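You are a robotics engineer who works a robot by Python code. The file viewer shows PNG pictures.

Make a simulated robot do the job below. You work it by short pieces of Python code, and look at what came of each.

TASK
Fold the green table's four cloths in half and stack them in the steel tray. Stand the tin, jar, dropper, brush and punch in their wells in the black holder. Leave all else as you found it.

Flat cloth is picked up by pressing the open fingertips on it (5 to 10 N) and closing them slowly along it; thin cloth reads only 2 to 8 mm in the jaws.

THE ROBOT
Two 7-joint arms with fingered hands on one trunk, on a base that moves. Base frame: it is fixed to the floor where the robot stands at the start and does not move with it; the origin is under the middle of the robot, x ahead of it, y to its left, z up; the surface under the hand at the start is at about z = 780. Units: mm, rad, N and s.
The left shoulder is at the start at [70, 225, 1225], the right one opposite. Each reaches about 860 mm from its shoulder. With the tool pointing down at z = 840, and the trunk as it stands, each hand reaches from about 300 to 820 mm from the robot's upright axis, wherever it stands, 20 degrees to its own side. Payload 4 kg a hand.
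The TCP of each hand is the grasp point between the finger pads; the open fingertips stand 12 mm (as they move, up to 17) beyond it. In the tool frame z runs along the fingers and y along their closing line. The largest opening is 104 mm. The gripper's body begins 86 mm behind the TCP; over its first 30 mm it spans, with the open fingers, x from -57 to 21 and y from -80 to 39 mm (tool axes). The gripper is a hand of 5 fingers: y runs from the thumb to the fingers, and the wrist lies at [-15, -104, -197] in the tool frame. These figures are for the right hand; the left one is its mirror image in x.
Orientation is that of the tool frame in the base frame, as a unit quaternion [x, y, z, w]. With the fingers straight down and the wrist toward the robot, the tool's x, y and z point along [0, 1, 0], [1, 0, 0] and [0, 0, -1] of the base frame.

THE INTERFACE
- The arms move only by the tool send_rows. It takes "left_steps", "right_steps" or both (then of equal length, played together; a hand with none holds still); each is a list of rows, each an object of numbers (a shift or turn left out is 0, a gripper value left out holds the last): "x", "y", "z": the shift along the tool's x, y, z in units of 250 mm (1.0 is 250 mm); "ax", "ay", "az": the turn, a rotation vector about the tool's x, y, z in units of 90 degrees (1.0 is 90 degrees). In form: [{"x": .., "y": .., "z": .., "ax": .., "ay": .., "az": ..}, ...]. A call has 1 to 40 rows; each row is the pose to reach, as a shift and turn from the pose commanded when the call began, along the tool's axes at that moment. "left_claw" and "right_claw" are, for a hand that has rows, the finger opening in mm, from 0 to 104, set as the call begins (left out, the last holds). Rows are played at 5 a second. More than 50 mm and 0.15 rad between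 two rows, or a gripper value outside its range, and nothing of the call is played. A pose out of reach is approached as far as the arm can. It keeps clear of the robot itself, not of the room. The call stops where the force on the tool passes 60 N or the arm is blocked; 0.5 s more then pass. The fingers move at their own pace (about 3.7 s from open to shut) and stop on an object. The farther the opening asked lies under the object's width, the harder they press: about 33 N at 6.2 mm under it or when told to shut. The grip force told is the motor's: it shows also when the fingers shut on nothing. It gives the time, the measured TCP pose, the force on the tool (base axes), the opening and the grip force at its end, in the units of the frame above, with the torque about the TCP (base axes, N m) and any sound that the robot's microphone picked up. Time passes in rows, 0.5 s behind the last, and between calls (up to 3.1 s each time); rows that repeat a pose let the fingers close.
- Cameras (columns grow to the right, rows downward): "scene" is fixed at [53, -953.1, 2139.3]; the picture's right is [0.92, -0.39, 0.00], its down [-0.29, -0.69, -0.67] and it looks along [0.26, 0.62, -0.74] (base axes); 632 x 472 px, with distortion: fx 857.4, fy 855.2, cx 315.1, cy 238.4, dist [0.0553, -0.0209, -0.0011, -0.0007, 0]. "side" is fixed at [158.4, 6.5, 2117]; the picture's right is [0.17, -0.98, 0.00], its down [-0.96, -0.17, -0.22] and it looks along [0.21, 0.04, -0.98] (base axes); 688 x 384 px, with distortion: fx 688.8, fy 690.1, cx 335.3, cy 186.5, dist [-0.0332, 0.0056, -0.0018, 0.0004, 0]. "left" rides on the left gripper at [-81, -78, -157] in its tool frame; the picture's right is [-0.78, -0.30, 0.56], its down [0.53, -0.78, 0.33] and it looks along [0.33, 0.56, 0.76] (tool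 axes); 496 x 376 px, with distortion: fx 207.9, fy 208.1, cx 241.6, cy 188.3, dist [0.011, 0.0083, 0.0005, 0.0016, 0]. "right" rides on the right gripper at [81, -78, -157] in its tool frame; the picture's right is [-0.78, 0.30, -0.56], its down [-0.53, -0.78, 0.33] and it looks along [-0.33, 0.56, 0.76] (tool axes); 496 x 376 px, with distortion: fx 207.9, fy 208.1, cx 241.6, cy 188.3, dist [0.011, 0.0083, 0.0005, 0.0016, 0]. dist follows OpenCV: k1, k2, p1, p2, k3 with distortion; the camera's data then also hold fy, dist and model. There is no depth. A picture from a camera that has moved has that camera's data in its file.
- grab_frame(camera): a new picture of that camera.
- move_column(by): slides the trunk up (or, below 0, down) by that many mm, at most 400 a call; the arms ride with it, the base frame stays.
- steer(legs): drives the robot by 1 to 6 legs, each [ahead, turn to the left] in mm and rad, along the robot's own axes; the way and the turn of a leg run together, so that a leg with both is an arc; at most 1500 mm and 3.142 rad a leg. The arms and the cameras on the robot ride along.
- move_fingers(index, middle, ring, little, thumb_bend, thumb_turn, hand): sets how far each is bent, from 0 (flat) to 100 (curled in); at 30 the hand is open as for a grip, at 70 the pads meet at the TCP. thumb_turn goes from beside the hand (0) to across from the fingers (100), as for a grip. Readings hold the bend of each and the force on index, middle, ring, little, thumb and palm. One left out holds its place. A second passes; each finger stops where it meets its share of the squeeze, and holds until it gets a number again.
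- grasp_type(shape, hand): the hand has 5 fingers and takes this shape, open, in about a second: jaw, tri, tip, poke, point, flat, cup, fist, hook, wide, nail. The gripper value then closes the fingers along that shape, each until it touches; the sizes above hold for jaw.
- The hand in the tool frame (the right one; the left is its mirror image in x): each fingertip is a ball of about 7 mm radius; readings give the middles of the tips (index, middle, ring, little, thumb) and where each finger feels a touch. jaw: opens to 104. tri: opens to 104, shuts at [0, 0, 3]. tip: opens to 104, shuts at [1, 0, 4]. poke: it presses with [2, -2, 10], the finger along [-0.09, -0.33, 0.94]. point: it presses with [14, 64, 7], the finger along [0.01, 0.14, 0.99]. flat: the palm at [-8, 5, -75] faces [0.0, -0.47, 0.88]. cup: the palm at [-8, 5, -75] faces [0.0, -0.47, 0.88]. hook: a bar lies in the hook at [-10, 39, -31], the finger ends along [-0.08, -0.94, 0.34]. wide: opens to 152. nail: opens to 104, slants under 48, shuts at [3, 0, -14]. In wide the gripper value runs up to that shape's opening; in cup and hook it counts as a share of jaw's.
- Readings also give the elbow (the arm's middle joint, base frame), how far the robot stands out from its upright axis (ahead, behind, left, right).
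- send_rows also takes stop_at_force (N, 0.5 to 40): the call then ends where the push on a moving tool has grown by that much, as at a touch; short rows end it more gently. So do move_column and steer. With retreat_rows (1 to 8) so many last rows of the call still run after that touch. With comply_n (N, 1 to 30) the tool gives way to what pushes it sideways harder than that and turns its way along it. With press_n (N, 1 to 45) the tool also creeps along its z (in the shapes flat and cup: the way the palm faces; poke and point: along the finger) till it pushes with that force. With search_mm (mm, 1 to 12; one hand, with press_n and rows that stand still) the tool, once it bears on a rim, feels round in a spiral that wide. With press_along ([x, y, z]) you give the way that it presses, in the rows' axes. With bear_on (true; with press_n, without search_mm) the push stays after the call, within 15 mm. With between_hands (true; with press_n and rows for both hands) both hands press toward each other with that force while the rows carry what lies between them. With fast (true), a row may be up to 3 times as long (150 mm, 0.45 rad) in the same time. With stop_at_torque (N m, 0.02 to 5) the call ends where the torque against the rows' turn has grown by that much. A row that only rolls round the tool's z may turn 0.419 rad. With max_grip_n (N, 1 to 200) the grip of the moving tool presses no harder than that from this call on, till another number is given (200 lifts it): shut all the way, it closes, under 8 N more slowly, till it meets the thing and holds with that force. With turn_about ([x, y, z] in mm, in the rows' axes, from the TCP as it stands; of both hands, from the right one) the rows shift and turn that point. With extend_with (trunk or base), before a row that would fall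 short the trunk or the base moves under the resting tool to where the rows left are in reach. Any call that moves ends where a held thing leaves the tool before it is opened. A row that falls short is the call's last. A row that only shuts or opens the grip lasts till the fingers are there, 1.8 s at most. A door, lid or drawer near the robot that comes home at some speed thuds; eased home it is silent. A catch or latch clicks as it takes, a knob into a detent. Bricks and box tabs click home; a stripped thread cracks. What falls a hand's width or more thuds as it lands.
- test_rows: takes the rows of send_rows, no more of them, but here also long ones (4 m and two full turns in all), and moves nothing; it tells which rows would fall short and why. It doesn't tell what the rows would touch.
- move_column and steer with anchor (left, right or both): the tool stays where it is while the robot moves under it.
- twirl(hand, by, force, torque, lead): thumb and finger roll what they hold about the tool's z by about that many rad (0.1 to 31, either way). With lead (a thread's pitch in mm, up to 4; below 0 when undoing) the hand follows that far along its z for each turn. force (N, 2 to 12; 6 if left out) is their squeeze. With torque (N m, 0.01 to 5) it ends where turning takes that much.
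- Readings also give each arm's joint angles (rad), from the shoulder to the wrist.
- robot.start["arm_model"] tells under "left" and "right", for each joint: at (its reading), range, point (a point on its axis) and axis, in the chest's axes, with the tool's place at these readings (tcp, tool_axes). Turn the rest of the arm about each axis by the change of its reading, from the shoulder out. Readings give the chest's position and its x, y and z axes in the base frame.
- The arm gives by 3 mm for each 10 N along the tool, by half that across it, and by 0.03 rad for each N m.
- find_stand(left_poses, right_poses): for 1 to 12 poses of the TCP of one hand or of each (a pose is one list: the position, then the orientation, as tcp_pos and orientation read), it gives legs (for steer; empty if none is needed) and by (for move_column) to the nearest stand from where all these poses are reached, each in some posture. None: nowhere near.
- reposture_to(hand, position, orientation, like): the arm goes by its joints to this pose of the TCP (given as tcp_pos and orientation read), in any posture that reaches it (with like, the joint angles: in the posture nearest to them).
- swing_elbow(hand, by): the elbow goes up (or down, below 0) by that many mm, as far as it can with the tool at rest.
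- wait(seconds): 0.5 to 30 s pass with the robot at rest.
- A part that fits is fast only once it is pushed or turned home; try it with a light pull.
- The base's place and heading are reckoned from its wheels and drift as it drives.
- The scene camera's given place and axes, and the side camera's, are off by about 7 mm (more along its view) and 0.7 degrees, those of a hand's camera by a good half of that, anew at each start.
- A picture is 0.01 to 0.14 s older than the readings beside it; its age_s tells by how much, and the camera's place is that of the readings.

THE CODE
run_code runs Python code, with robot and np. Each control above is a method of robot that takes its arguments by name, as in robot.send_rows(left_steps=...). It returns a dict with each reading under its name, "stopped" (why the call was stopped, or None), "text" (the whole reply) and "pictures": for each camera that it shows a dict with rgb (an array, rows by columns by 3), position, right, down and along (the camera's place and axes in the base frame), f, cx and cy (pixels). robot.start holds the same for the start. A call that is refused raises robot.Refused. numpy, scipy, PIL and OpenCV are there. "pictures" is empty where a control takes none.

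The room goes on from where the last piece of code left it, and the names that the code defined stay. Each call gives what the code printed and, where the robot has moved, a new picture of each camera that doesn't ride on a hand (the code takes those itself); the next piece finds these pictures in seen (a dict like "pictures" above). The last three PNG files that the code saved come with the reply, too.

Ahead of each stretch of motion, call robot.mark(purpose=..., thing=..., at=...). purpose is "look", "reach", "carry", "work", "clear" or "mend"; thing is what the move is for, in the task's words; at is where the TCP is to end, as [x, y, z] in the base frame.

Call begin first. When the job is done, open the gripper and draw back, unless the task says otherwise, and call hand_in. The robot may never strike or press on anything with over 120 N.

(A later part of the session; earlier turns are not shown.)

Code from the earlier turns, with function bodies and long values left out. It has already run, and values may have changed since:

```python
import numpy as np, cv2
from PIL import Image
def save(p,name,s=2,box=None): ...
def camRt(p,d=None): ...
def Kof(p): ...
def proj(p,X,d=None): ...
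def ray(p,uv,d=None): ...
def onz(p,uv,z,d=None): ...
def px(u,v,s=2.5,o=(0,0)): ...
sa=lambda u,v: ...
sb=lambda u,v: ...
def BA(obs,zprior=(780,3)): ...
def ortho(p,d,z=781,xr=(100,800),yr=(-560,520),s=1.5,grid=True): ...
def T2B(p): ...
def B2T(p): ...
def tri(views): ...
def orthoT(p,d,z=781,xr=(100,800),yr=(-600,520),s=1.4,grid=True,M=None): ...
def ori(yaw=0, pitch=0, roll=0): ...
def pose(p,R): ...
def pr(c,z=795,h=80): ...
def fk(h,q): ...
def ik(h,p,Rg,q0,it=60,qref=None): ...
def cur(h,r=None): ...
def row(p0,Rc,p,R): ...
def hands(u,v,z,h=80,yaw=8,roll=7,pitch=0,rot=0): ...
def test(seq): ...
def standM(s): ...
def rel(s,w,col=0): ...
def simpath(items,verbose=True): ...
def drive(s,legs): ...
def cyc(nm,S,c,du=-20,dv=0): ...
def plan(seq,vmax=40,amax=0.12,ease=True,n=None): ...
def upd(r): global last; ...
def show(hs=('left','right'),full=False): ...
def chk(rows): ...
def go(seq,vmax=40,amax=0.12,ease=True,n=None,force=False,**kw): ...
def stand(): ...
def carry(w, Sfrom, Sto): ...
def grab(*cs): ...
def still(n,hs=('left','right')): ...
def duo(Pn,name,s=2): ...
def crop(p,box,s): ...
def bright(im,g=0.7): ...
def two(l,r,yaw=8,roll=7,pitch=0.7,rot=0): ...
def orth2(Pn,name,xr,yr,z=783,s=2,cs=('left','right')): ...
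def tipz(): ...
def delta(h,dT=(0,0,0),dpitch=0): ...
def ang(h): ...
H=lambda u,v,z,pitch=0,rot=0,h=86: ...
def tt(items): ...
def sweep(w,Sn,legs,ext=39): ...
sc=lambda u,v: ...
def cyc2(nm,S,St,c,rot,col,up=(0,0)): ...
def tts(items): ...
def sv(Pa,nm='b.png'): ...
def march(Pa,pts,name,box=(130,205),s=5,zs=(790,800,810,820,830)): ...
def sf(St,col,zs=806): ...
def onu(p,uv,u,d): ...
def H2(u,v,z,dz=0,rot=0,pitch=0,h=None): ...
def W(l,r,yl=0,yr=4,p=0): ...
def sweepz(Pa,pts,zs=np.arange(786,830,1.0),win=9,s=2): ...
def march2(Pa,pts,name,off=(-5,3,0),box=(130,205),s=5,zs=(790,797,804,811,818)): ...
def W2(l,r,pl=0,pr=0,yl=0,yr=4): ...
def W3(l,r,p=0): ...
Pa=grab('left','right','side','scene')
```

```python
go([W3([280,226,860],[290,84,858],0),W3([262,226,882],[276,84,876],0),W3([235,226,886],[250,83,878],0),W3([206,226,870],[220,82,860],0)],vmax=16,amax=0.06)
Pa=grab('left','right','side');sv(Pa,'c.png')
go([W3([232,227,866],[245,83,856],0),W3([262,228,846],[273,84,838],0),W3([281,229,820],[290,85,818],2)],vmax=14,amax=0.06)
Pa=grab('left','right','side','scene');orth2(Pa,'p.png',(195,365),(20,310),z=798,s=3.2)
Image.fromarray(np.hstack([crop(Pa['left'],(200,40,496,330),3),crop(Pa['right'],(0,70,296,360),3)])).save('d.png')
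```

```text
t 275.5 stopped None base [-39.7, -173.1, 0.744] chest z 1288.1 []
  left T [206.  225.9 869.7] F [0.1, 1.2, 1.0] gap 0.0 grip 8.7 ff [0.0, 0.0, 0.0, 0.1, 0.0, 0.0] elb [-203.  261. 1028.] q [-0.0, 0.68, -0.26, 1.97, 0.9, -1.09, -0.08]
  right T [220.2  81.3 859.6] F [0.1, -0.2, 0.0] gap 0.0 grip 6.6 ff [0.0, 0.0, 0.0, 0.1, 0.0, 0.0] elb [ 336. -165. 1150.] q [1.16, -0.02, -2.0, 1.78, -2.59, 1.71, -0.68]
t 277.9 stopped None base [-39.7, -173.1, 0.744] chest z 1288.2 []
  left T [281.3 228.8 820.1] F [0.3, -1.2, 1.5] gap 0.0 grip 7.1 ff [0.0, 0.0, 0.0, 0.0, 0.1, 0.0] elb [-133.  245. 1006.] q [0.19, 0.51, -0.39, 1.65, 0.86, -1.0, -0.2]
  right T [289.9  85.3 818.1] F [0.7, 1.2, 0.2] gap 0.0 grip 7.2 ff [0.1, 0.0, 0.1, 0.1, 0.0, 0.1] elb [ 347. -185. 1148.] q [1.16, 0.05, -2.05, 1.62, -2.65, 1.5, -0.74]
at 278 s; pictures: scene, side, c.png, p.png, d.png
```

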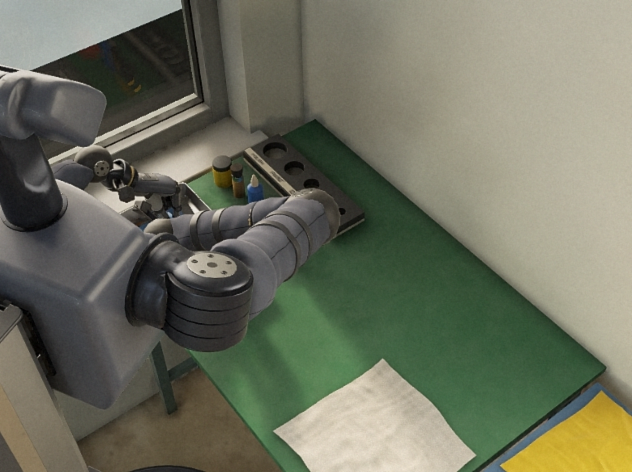

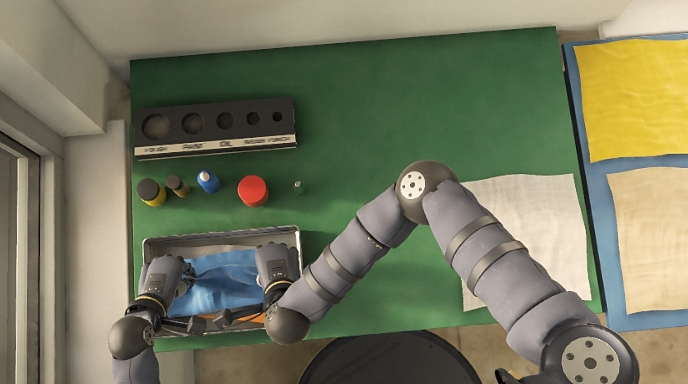

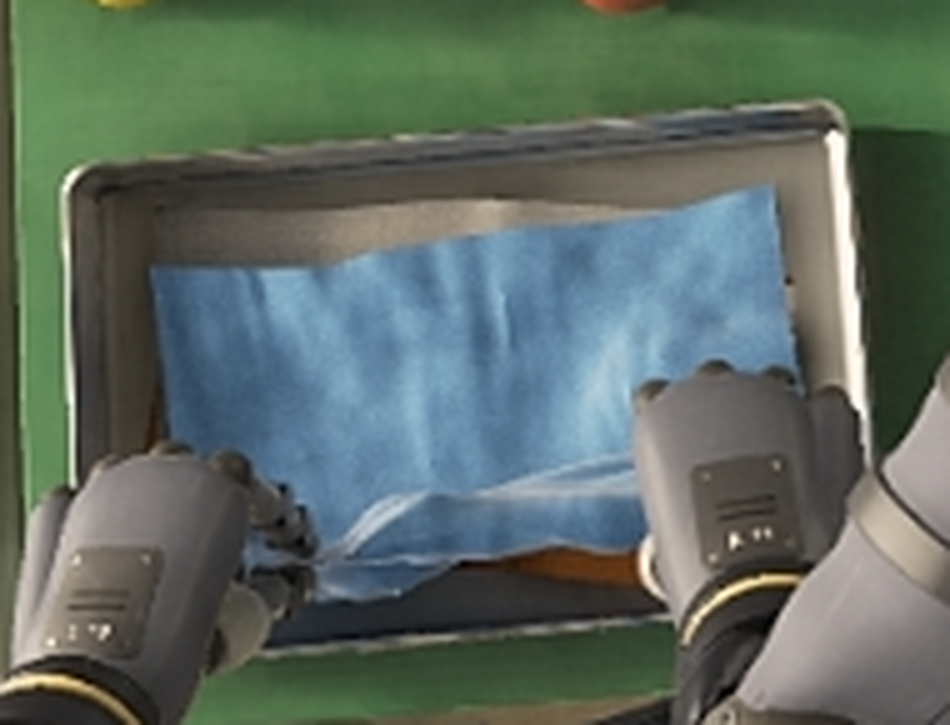

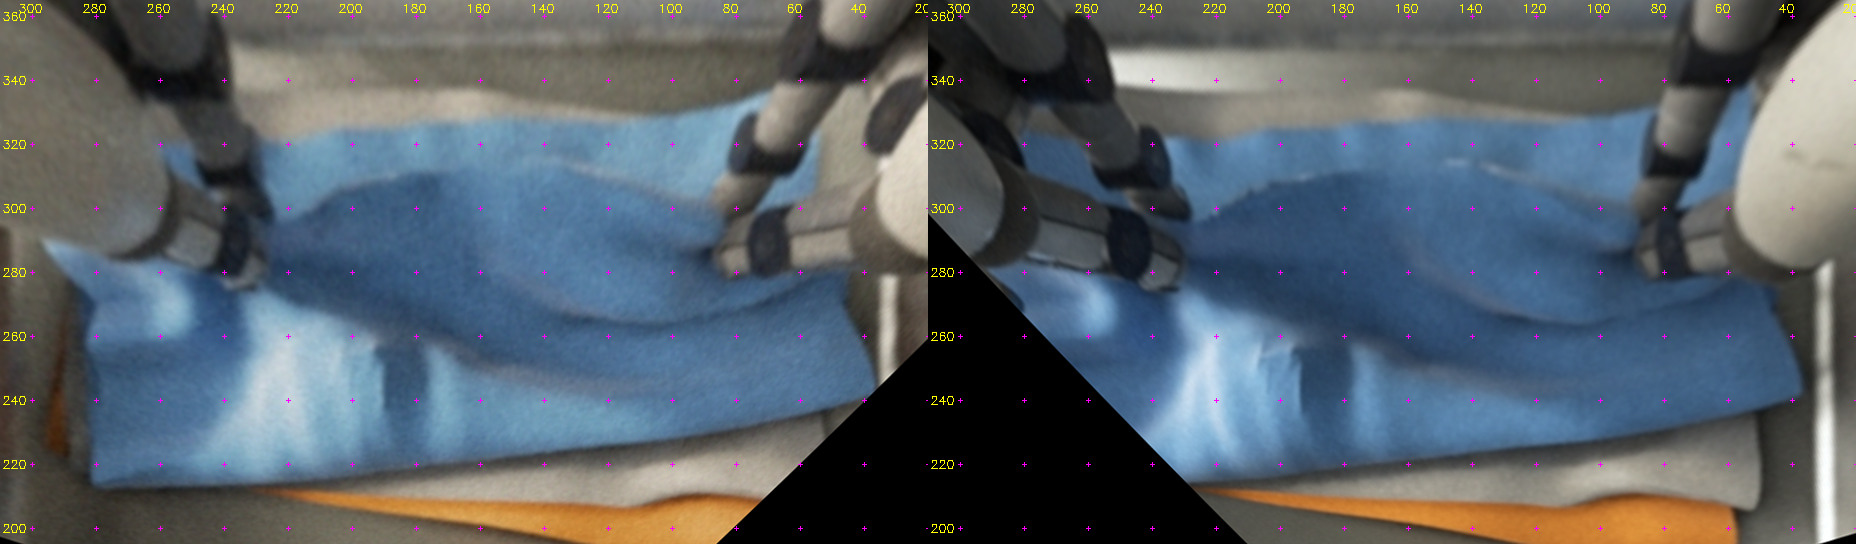

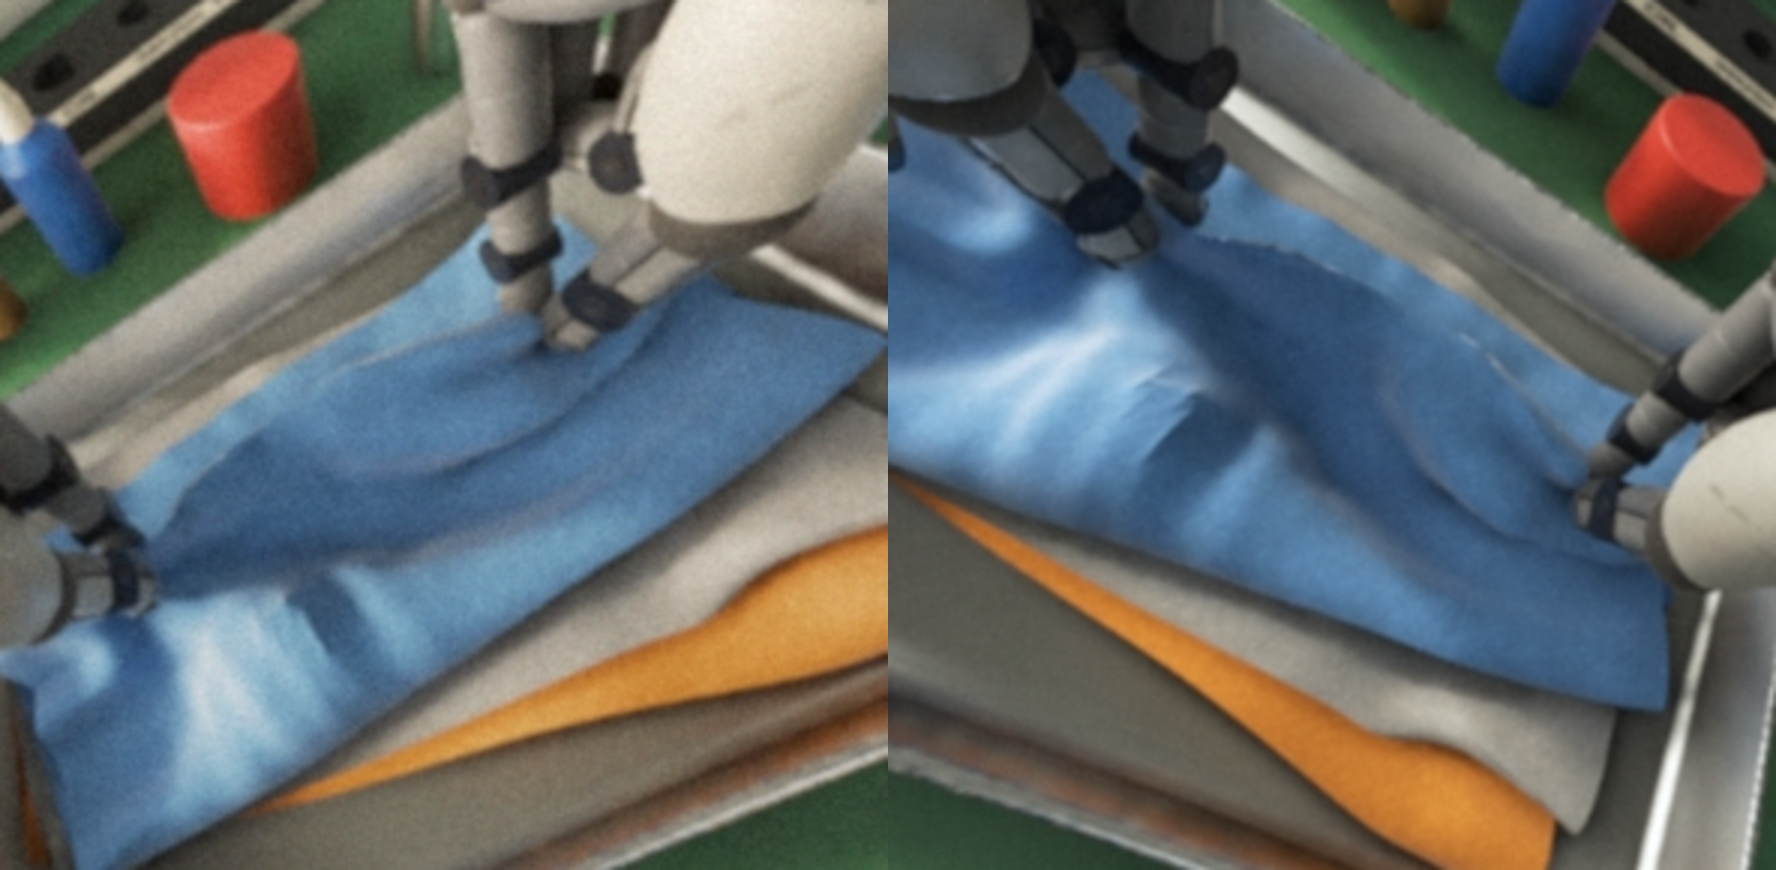

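```python
go([W3([290,229,814],[316,87,814],4)],vmax=9,amax=0.06)
Pa=grab('left','right','side','scene');orth2(Pa,'p.png',(195,365),(20,310),z=798,s=3.2);sv(Pa)
Image.fromarray(np.hstack([crop(Pa['left'],(200,40,496,330),3),crop(Pa['right'],(0,70,296,360),3)])).save('d.png')
```

```text
t 279.4 stopped None base [-39.7, -173.1, 0.744] chest z 1288.2 []
  left T [289.6 228.2 813.8] F [0.6, -1.1, 0.5] gap 0.0 grip 8.1 ff [0.1, 0.0, 0.1, 0.0, 0.0, 0.0] elb [-131.  240. 1003.] q [0.19, 0.5, -0.39, 1.61, 0.88, -0.94, -0.25]
  right T [316.   86.8 814.3] F [0.2, 0.2, -0.8] gap 0.0 grip 7.4 ff [0.0, 0.0, 0.1, 0.1, 0.1, 0.0] elb [ 349. -188. 1151.] q [1.17, 0.06, -2.08, 1.58, -2.68, 1.47, -0.76]
at 279 s; pictures: scene, side, p.png, b.png, d.png
```

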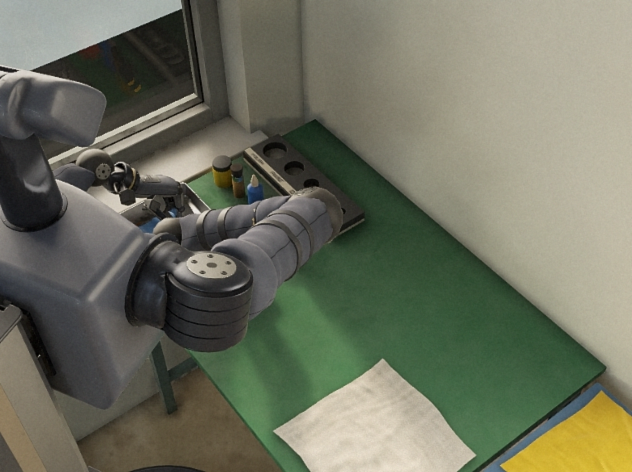

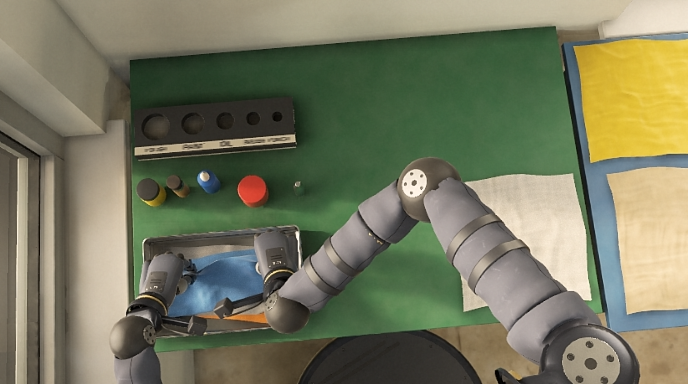

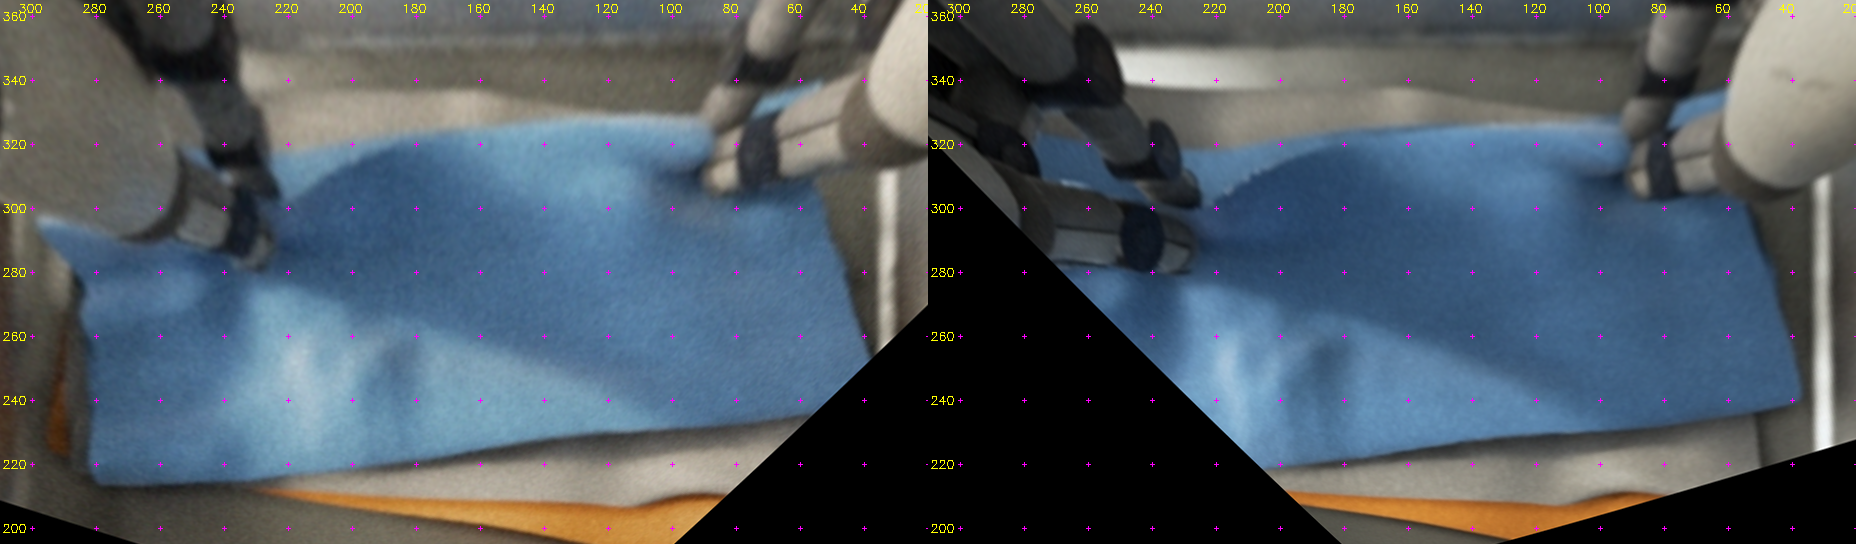

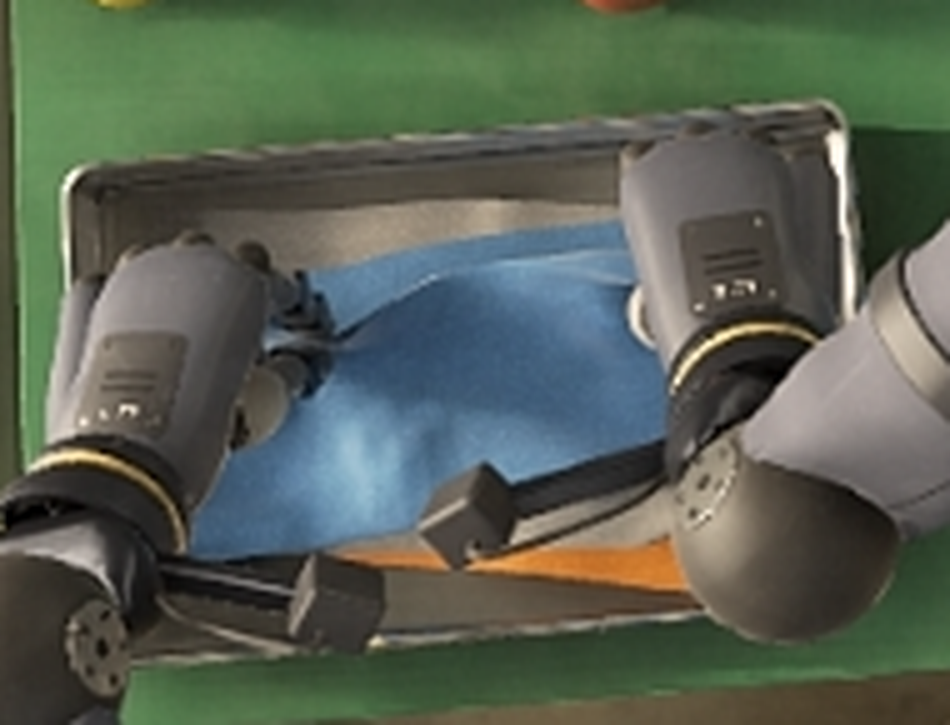

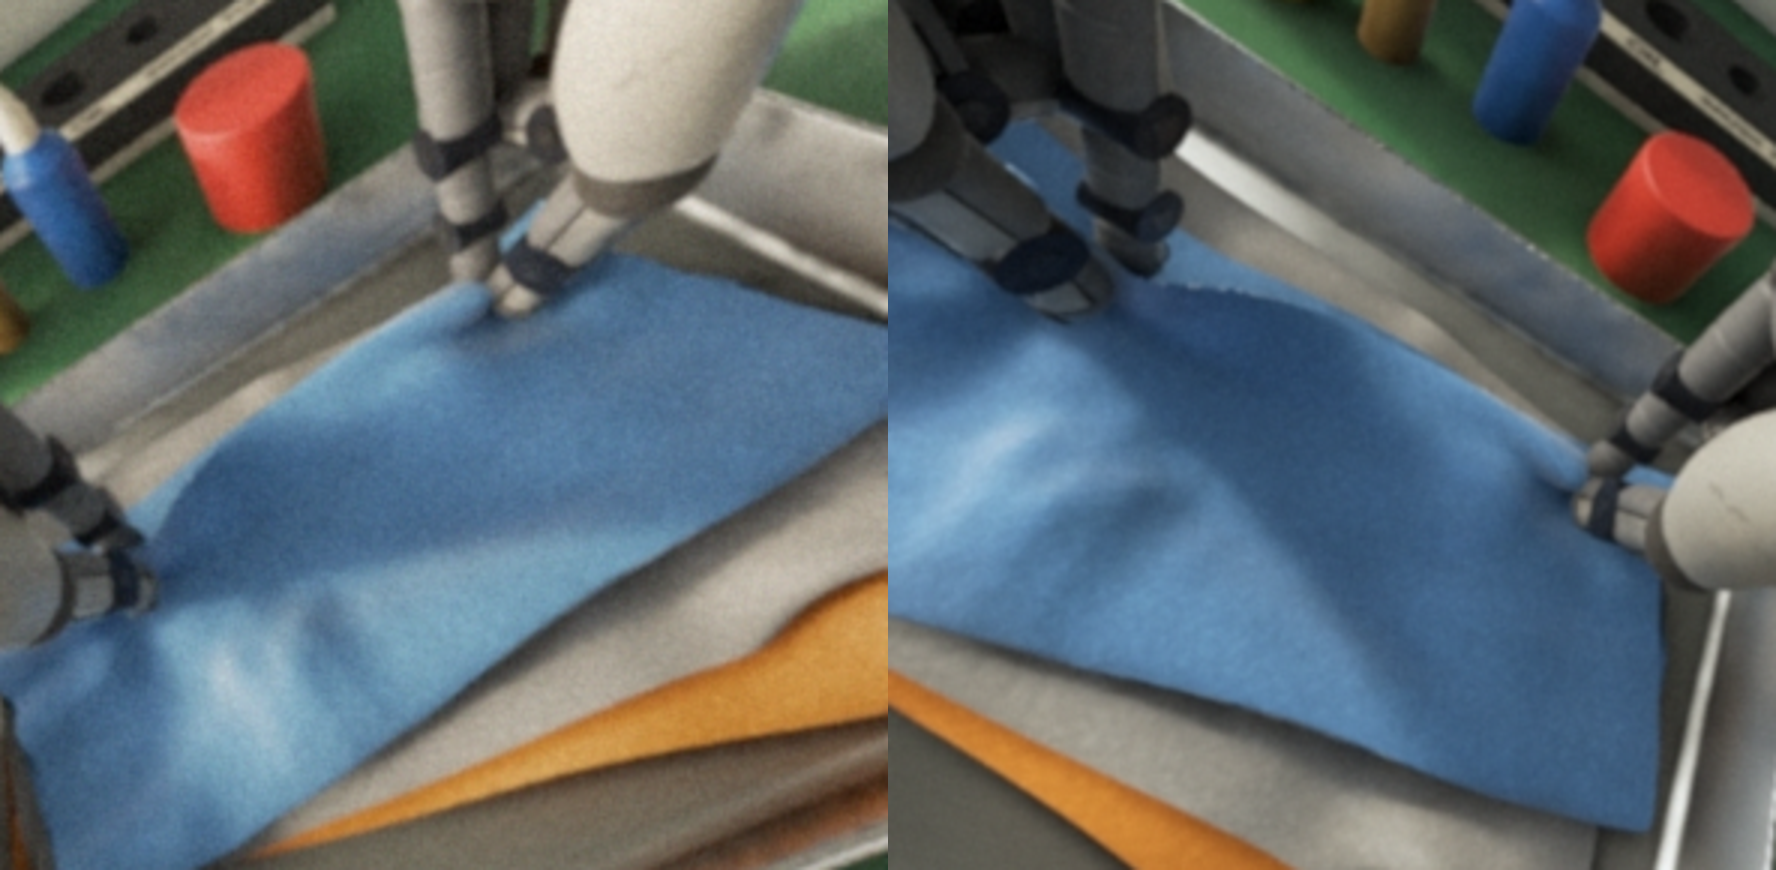

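```python
go([W3([292,229,806],[318,87,807],2)],n=3)
robot.mark(purpose='clear',thing='blue cloth',at=[float(x) for x in T2B([290,160,890])])
go([W3([295,229,808],[320,87,809],2)],n=4,ease=False,left_claw=24,right_claw=22)
go([W3([295,232,835],[316,85,836],1),H(275,160,890,h=86)],vmax=25)
Pa=grab('left','right','side','scene');orth2(Pa,'p.png',(175,365),(10,320),z=798,s=3);sv(Pa);duo(Pa,'d.png')
```

```text
t 280.5 stopped None base [-39.7, -173.1, 0.744] chest z 1288.2 []
  left T [292.5 229.5 806.2] F [1.2, 0.2, 2.0] gap 0.0 grip 7.8 ff [0.0, 0.1, 0.0, 0.0, 0.0, 0.1] elb [-122.  241. 1004.] q [0.22, 0.48, -0.4, 1.57, 0.88, -0.96, -0.25]
  right T [317.9  86.8 807.5] F [1.6, 0.2, 0.3] gap 0.0 grip 7.0 ff [0.1, 0.0, 0.0, 0.0, 0.0, 0.0] elb [ 351. -192. 1150.] q [1.17, 0.07, -2.06, 1.56, -2.66, 1.42, -0.78]
t 281.8 stopped None base [-39.7, -173.1, 0.744] chest z 1288.2 []
  left T [295.  228.7 807.8] F [0.5, 0.1, 0.1] gap 26.4 grip 0.1 ff [0.0, 0.0, 0.0, 0.0, 0.0, 0.1] elb [-119.  240. 1003.] q [0.22, 0.48, -0.41, 1.57, 0.85, -0.97, -0.22]
  right T [319.5  87.2 808.6] F [0.7, 1.1, 0.0] gap 22.8 grip 0.0 ff [0.0, 0.1, 0.0, 0.0, 0.1, 0.0] elb [ 351. -191. 1151.] q [1.17, 0.07, -2.06, 1.55, -2.65, 1.43, -0.78]
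t 283.5 stopped None base [-39.7, -173.1, 0.744] chest z 1288.9 []
  left T [274.7 246.1 890.1] F [0.8, 0.5, 1.1] gap 26.4 grip 0.1 ff [0.0, 0.0, 0.0, 0.0, 0.1, 0.0] elb [-131.  267. 1022.] q [0.24, 0.58, -0.35, 1.83, 0.81, -1.19, -0.06]
  right T [275.4  74.4 889.8] F [2.0, 1.1, 0.2] gap 22.8 grip 0.1 ff [0.0, 0.0, 0.0, 0.1, 0.0, 0.1] elb [ 365. -193. 1182.] q [1.26, 0.1, -1.96, 1.84, -2.54, 1.65, -0.74]
at 283 s; pictures: scene, side, p.png, b.png, d.png
```

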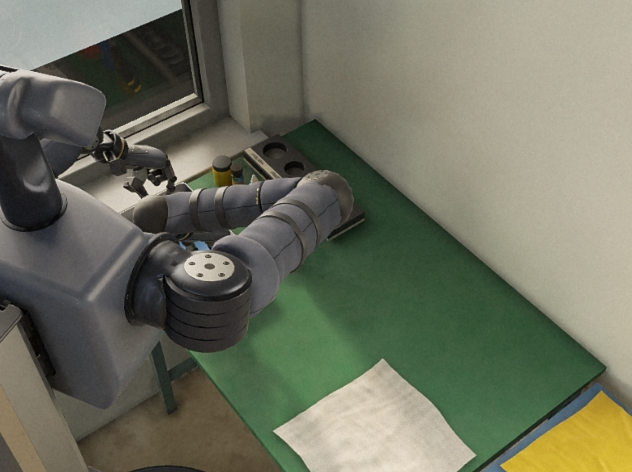

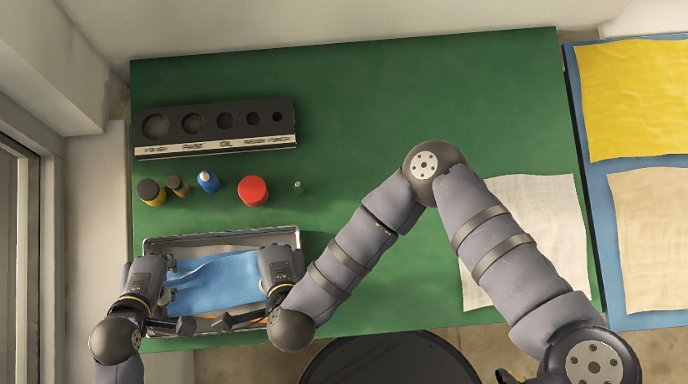

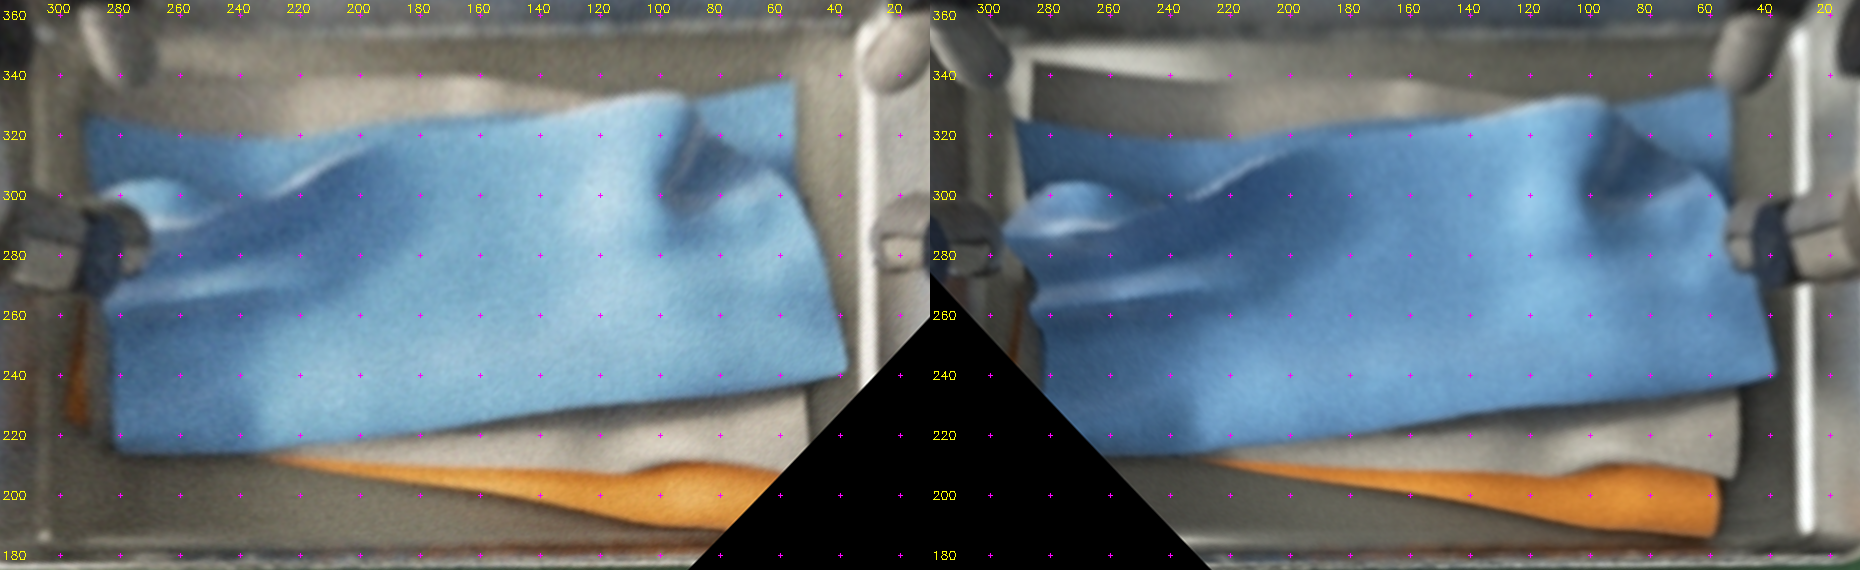

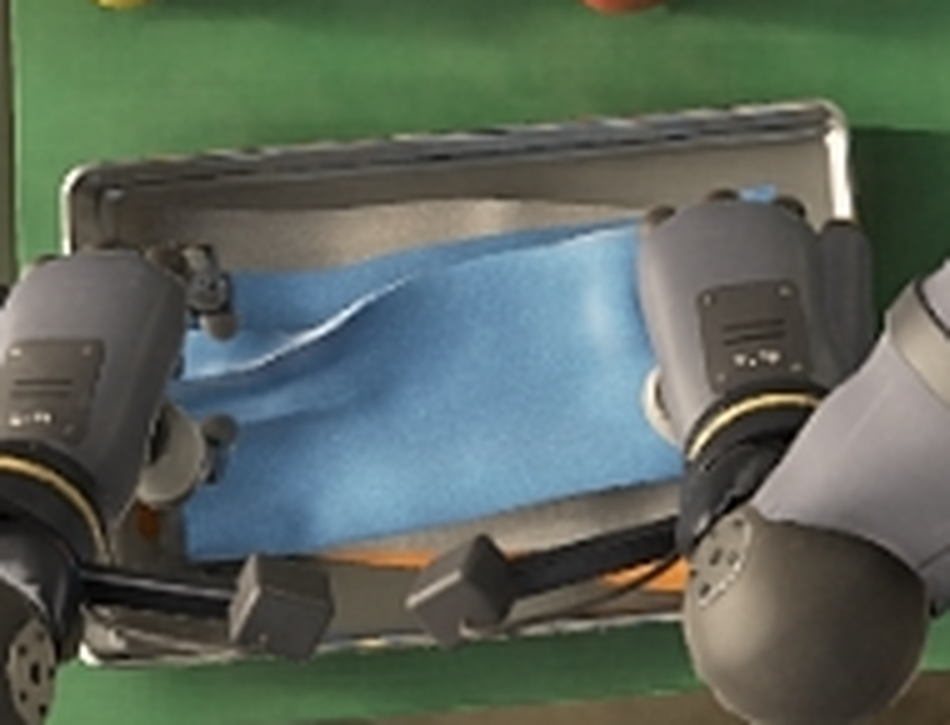

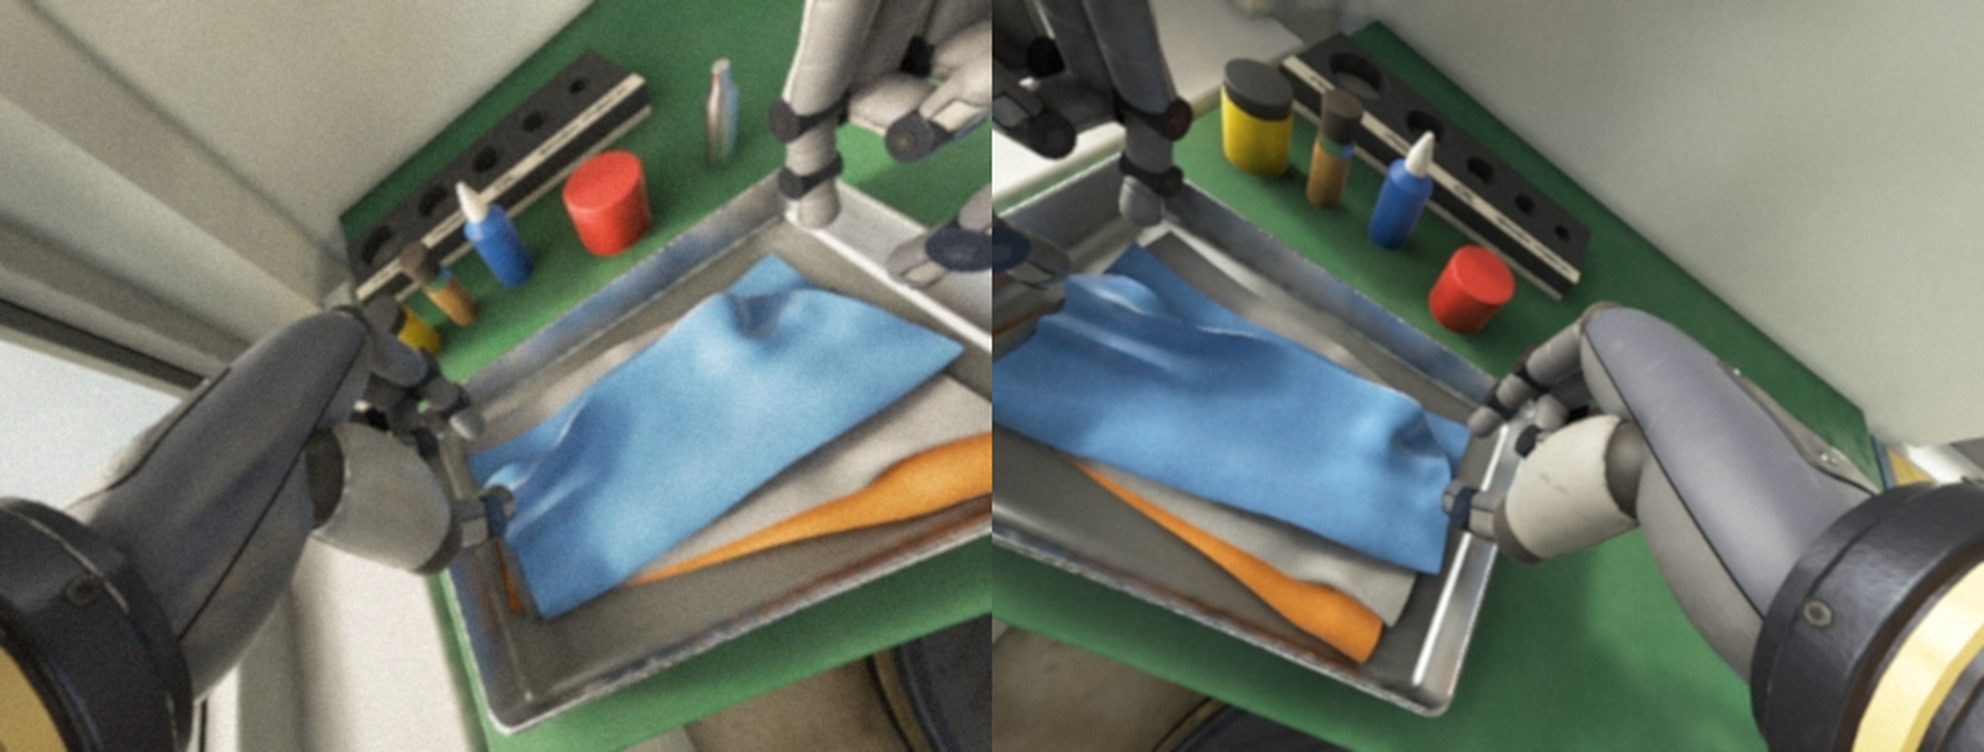

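```python
def avg(c,n=4):
    ps=[robot.grab_frame(camera=c)['pictures'][c] for _ in range(n)];p=dict(ps[-1]);p['rgb']=np.mean([q['rgb'].astype(float) for q in ps],0).round().astype(np.uint8);return p
Pa={c:avg(c) for c in ['left','right']}
def enh(im): 
    im=im.astype(float);lo,hi=np.percentile(im,1),np.percentile(im,99.5);return np.clip((im-lo)/(hi-lo)*255,0,255).astype(np.uint8)
Image.fromarray(np.hstack([enh(crop(Pa['left'],(340,110,440,200),9)),enh(crop(Pa['right'],(165,180,265,270),9))])).save('d.png')
print(sweepz(Pa,[(300,90),(330,95),(305,62),(312,85),(300,270),(290,270),(268,255),(338,58),(326,288)]))
```

```text
[[0.98, 805.0, 299.16, 90.77], [0.96, 810.0, 326.22, 97.55], [0.9, 801.0, 305.88, 61.01], [0.99, 802.0, 312.47, 84.6], [0.61, 804.0, 299.58, 269.67], [0.41, 829.0, 280.08, 261.38], [0.98, 794.0, 270.65, 257.45], [0.54, 829.0, 323.12, 71.3], [0.17, 829.0, 312.36, 277.52]]
at 283 s; pictures: d.png
```

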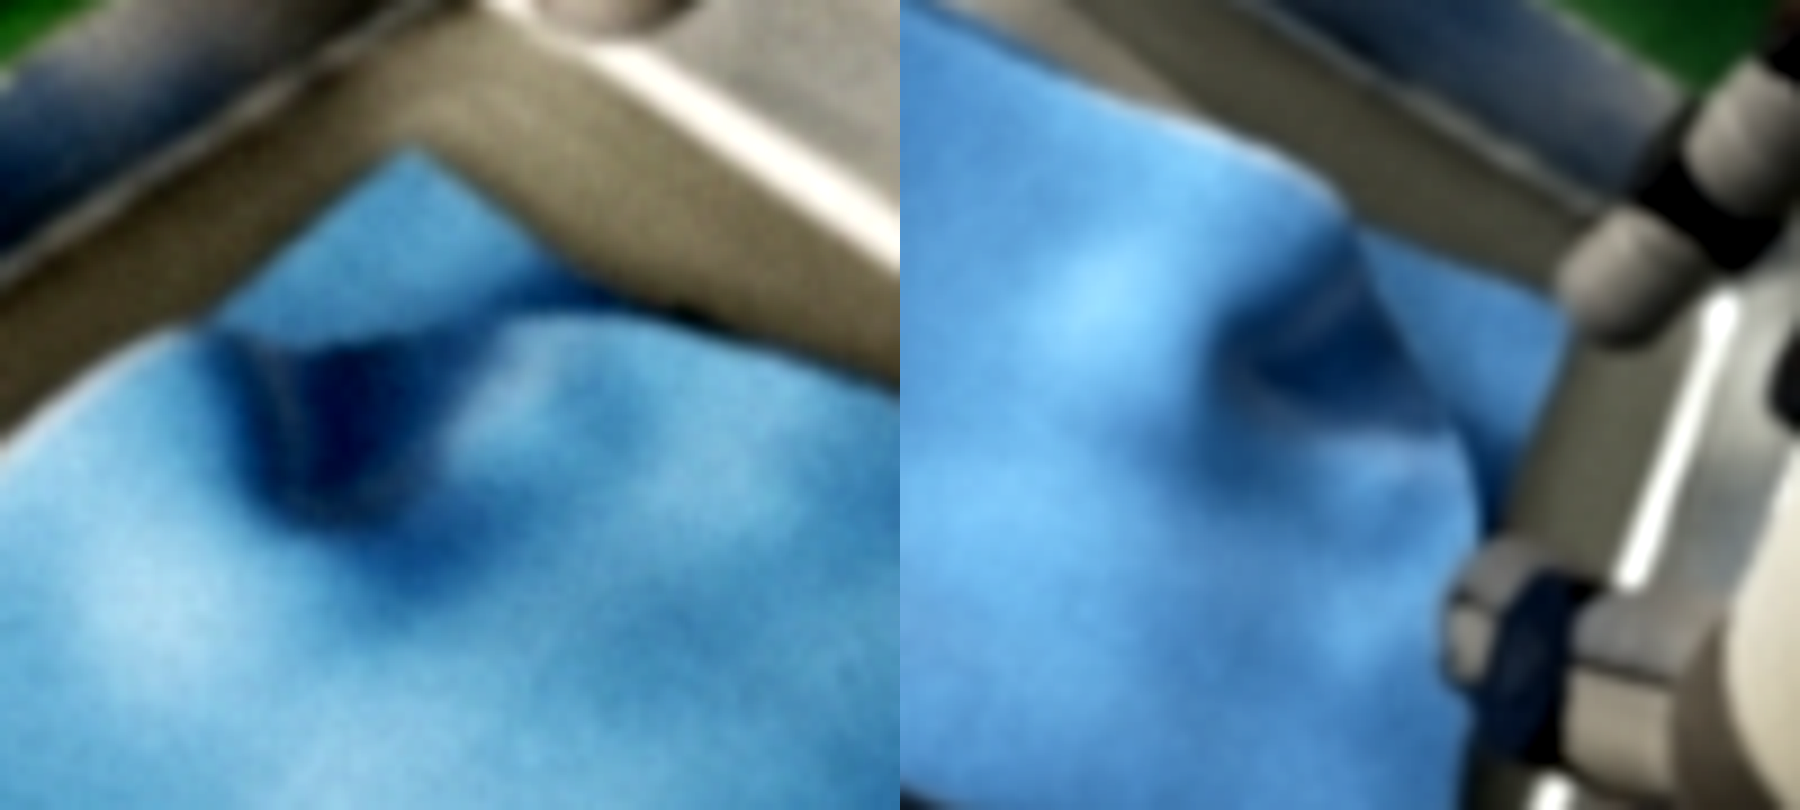

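```python
Pn=grab('scene','side','left','right')
save(Pn['scene'],'a.png',2)
save(Pn['side'],'b.png',2)
print(stand()); show(['left','right'])
```

```text
(np.float64(-83.28574466429382), np.float64(-156.85402365165535), np.float64(27.578059957733245))
t 283.5 stopped None base [-39.7, -173.1, 0.744] chest z 1288.9 []
  left T [274.7 246.1 890.1] F [0.8, 0.5, 1.1] gap 26.4 grip 0.1 ff [0.0, 0.0, 0.0, 0.0, 0.1, 0.0] elb [-131.  267. 1022.] q [0.24, 0.58, -0.35, 1.83, 0.81, -1.19, -0.06]
  right T [275.4  74.4 889.8] F [2.0, 1.1, 0.2] gap 22.8 grip 0.1 ff [0.0, 0.0, 0.0, 0.1, 0.0, 0.1] elb [ 365. -193. 1182.] q [1.26, 0.1, -1.96, 1.84, -2.54, 1.65, -0.74]
at 283 s; pictures: a.png, b.png
```

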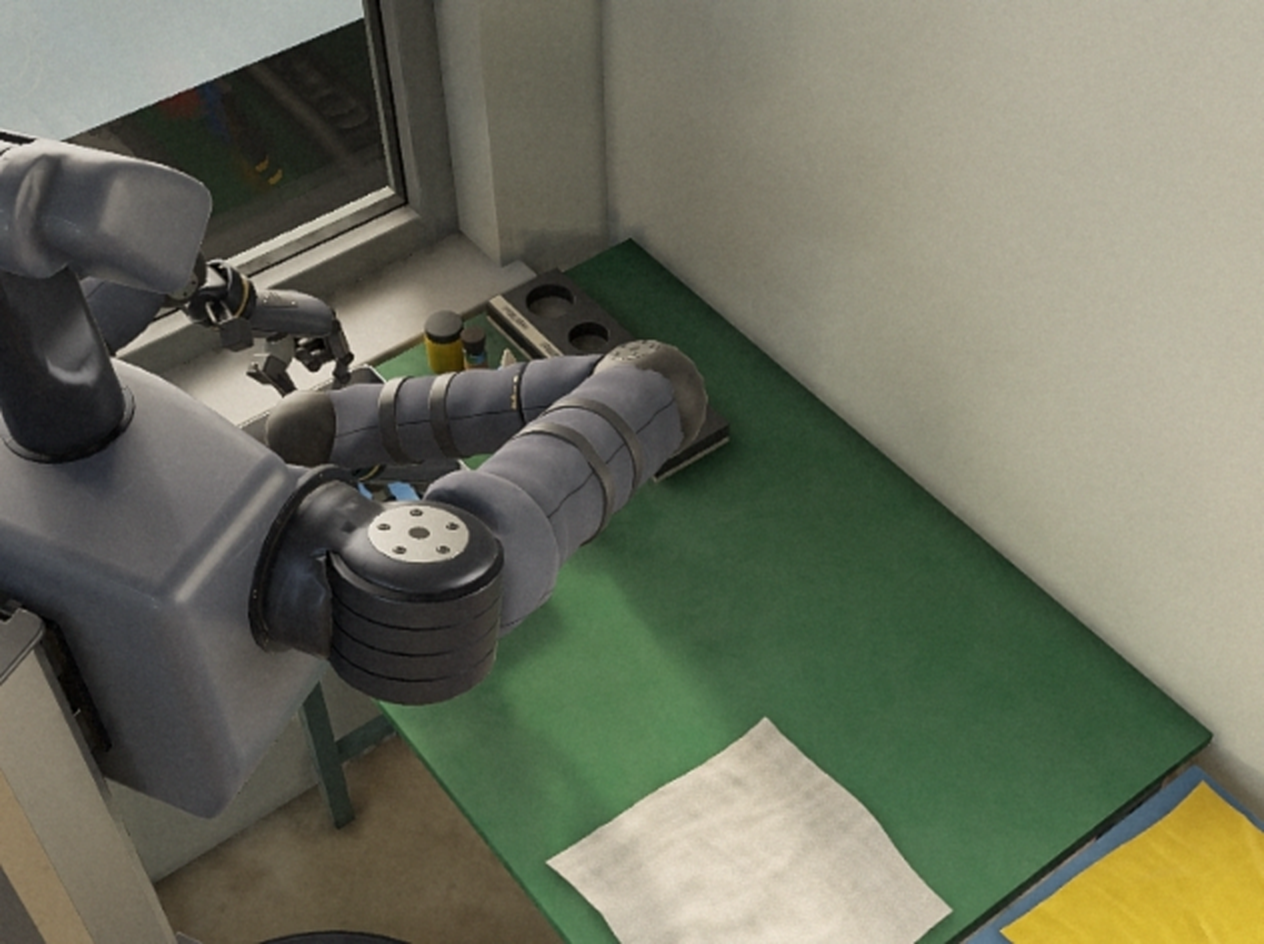

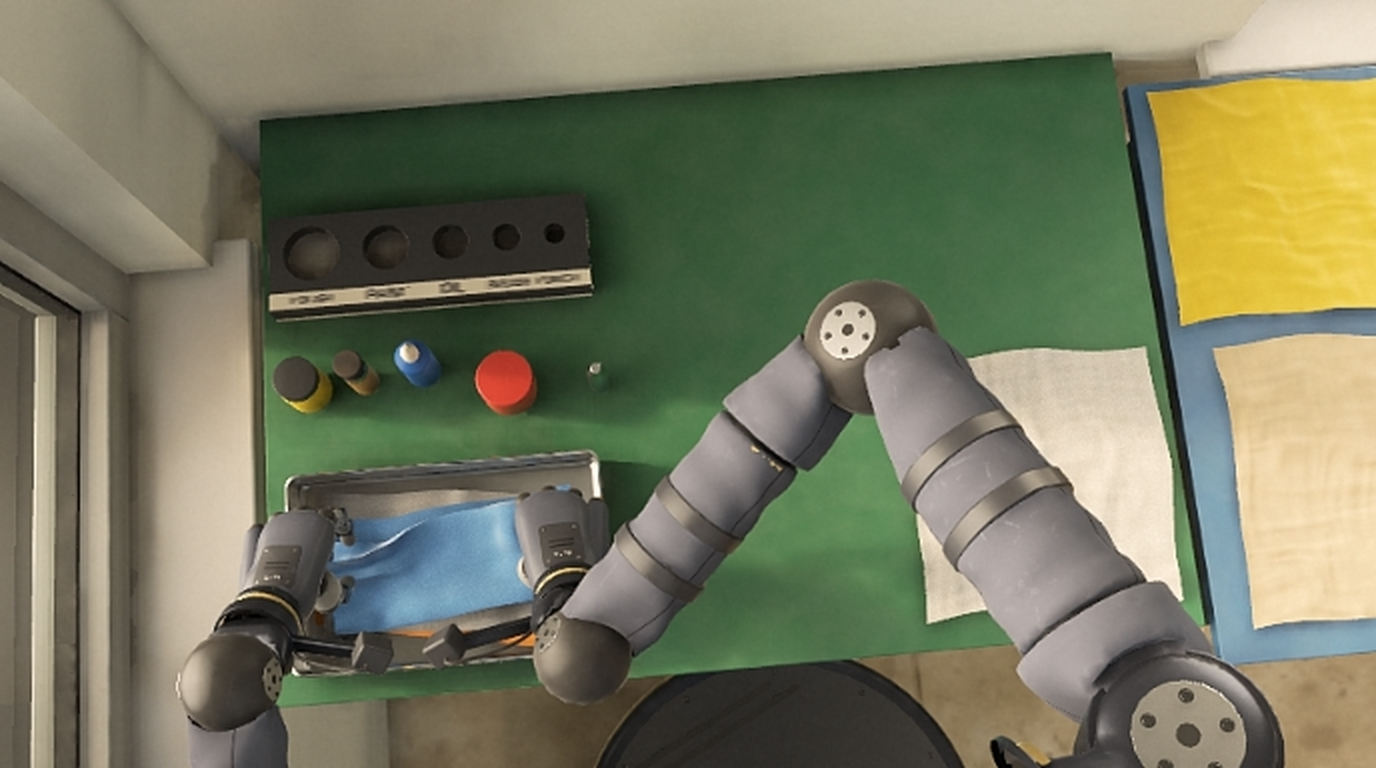

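```python
Pa={c:avg(c,4) for c in ['left','right','side']}
duo(Pa,'a.png',2)
orth2(Pa,'b.png',(170,380),(10,330),z=803,s=2.5)
S=stand()
for hd in [-20,-25,-30,-35,-40,-45]:
    s=(S[0],S[1],hd)
    print(hd,tts([('a',s,H(310,-413,840,rot=-1),60),('b',s,H(310,-413,788,rot=-1),60),('c',s,H(310,-413,900,rot=-1),60)]))
```

```text
-20 ['every row is in reach']
-25 ['every row is in reach']
-30 ['every row is in reach']
-35 ['every row is in reach']
-40 ['every row is in reach']
-45 ['every row is in reach']
at 283 s; pictures: scene, side, a.png, b.png
```

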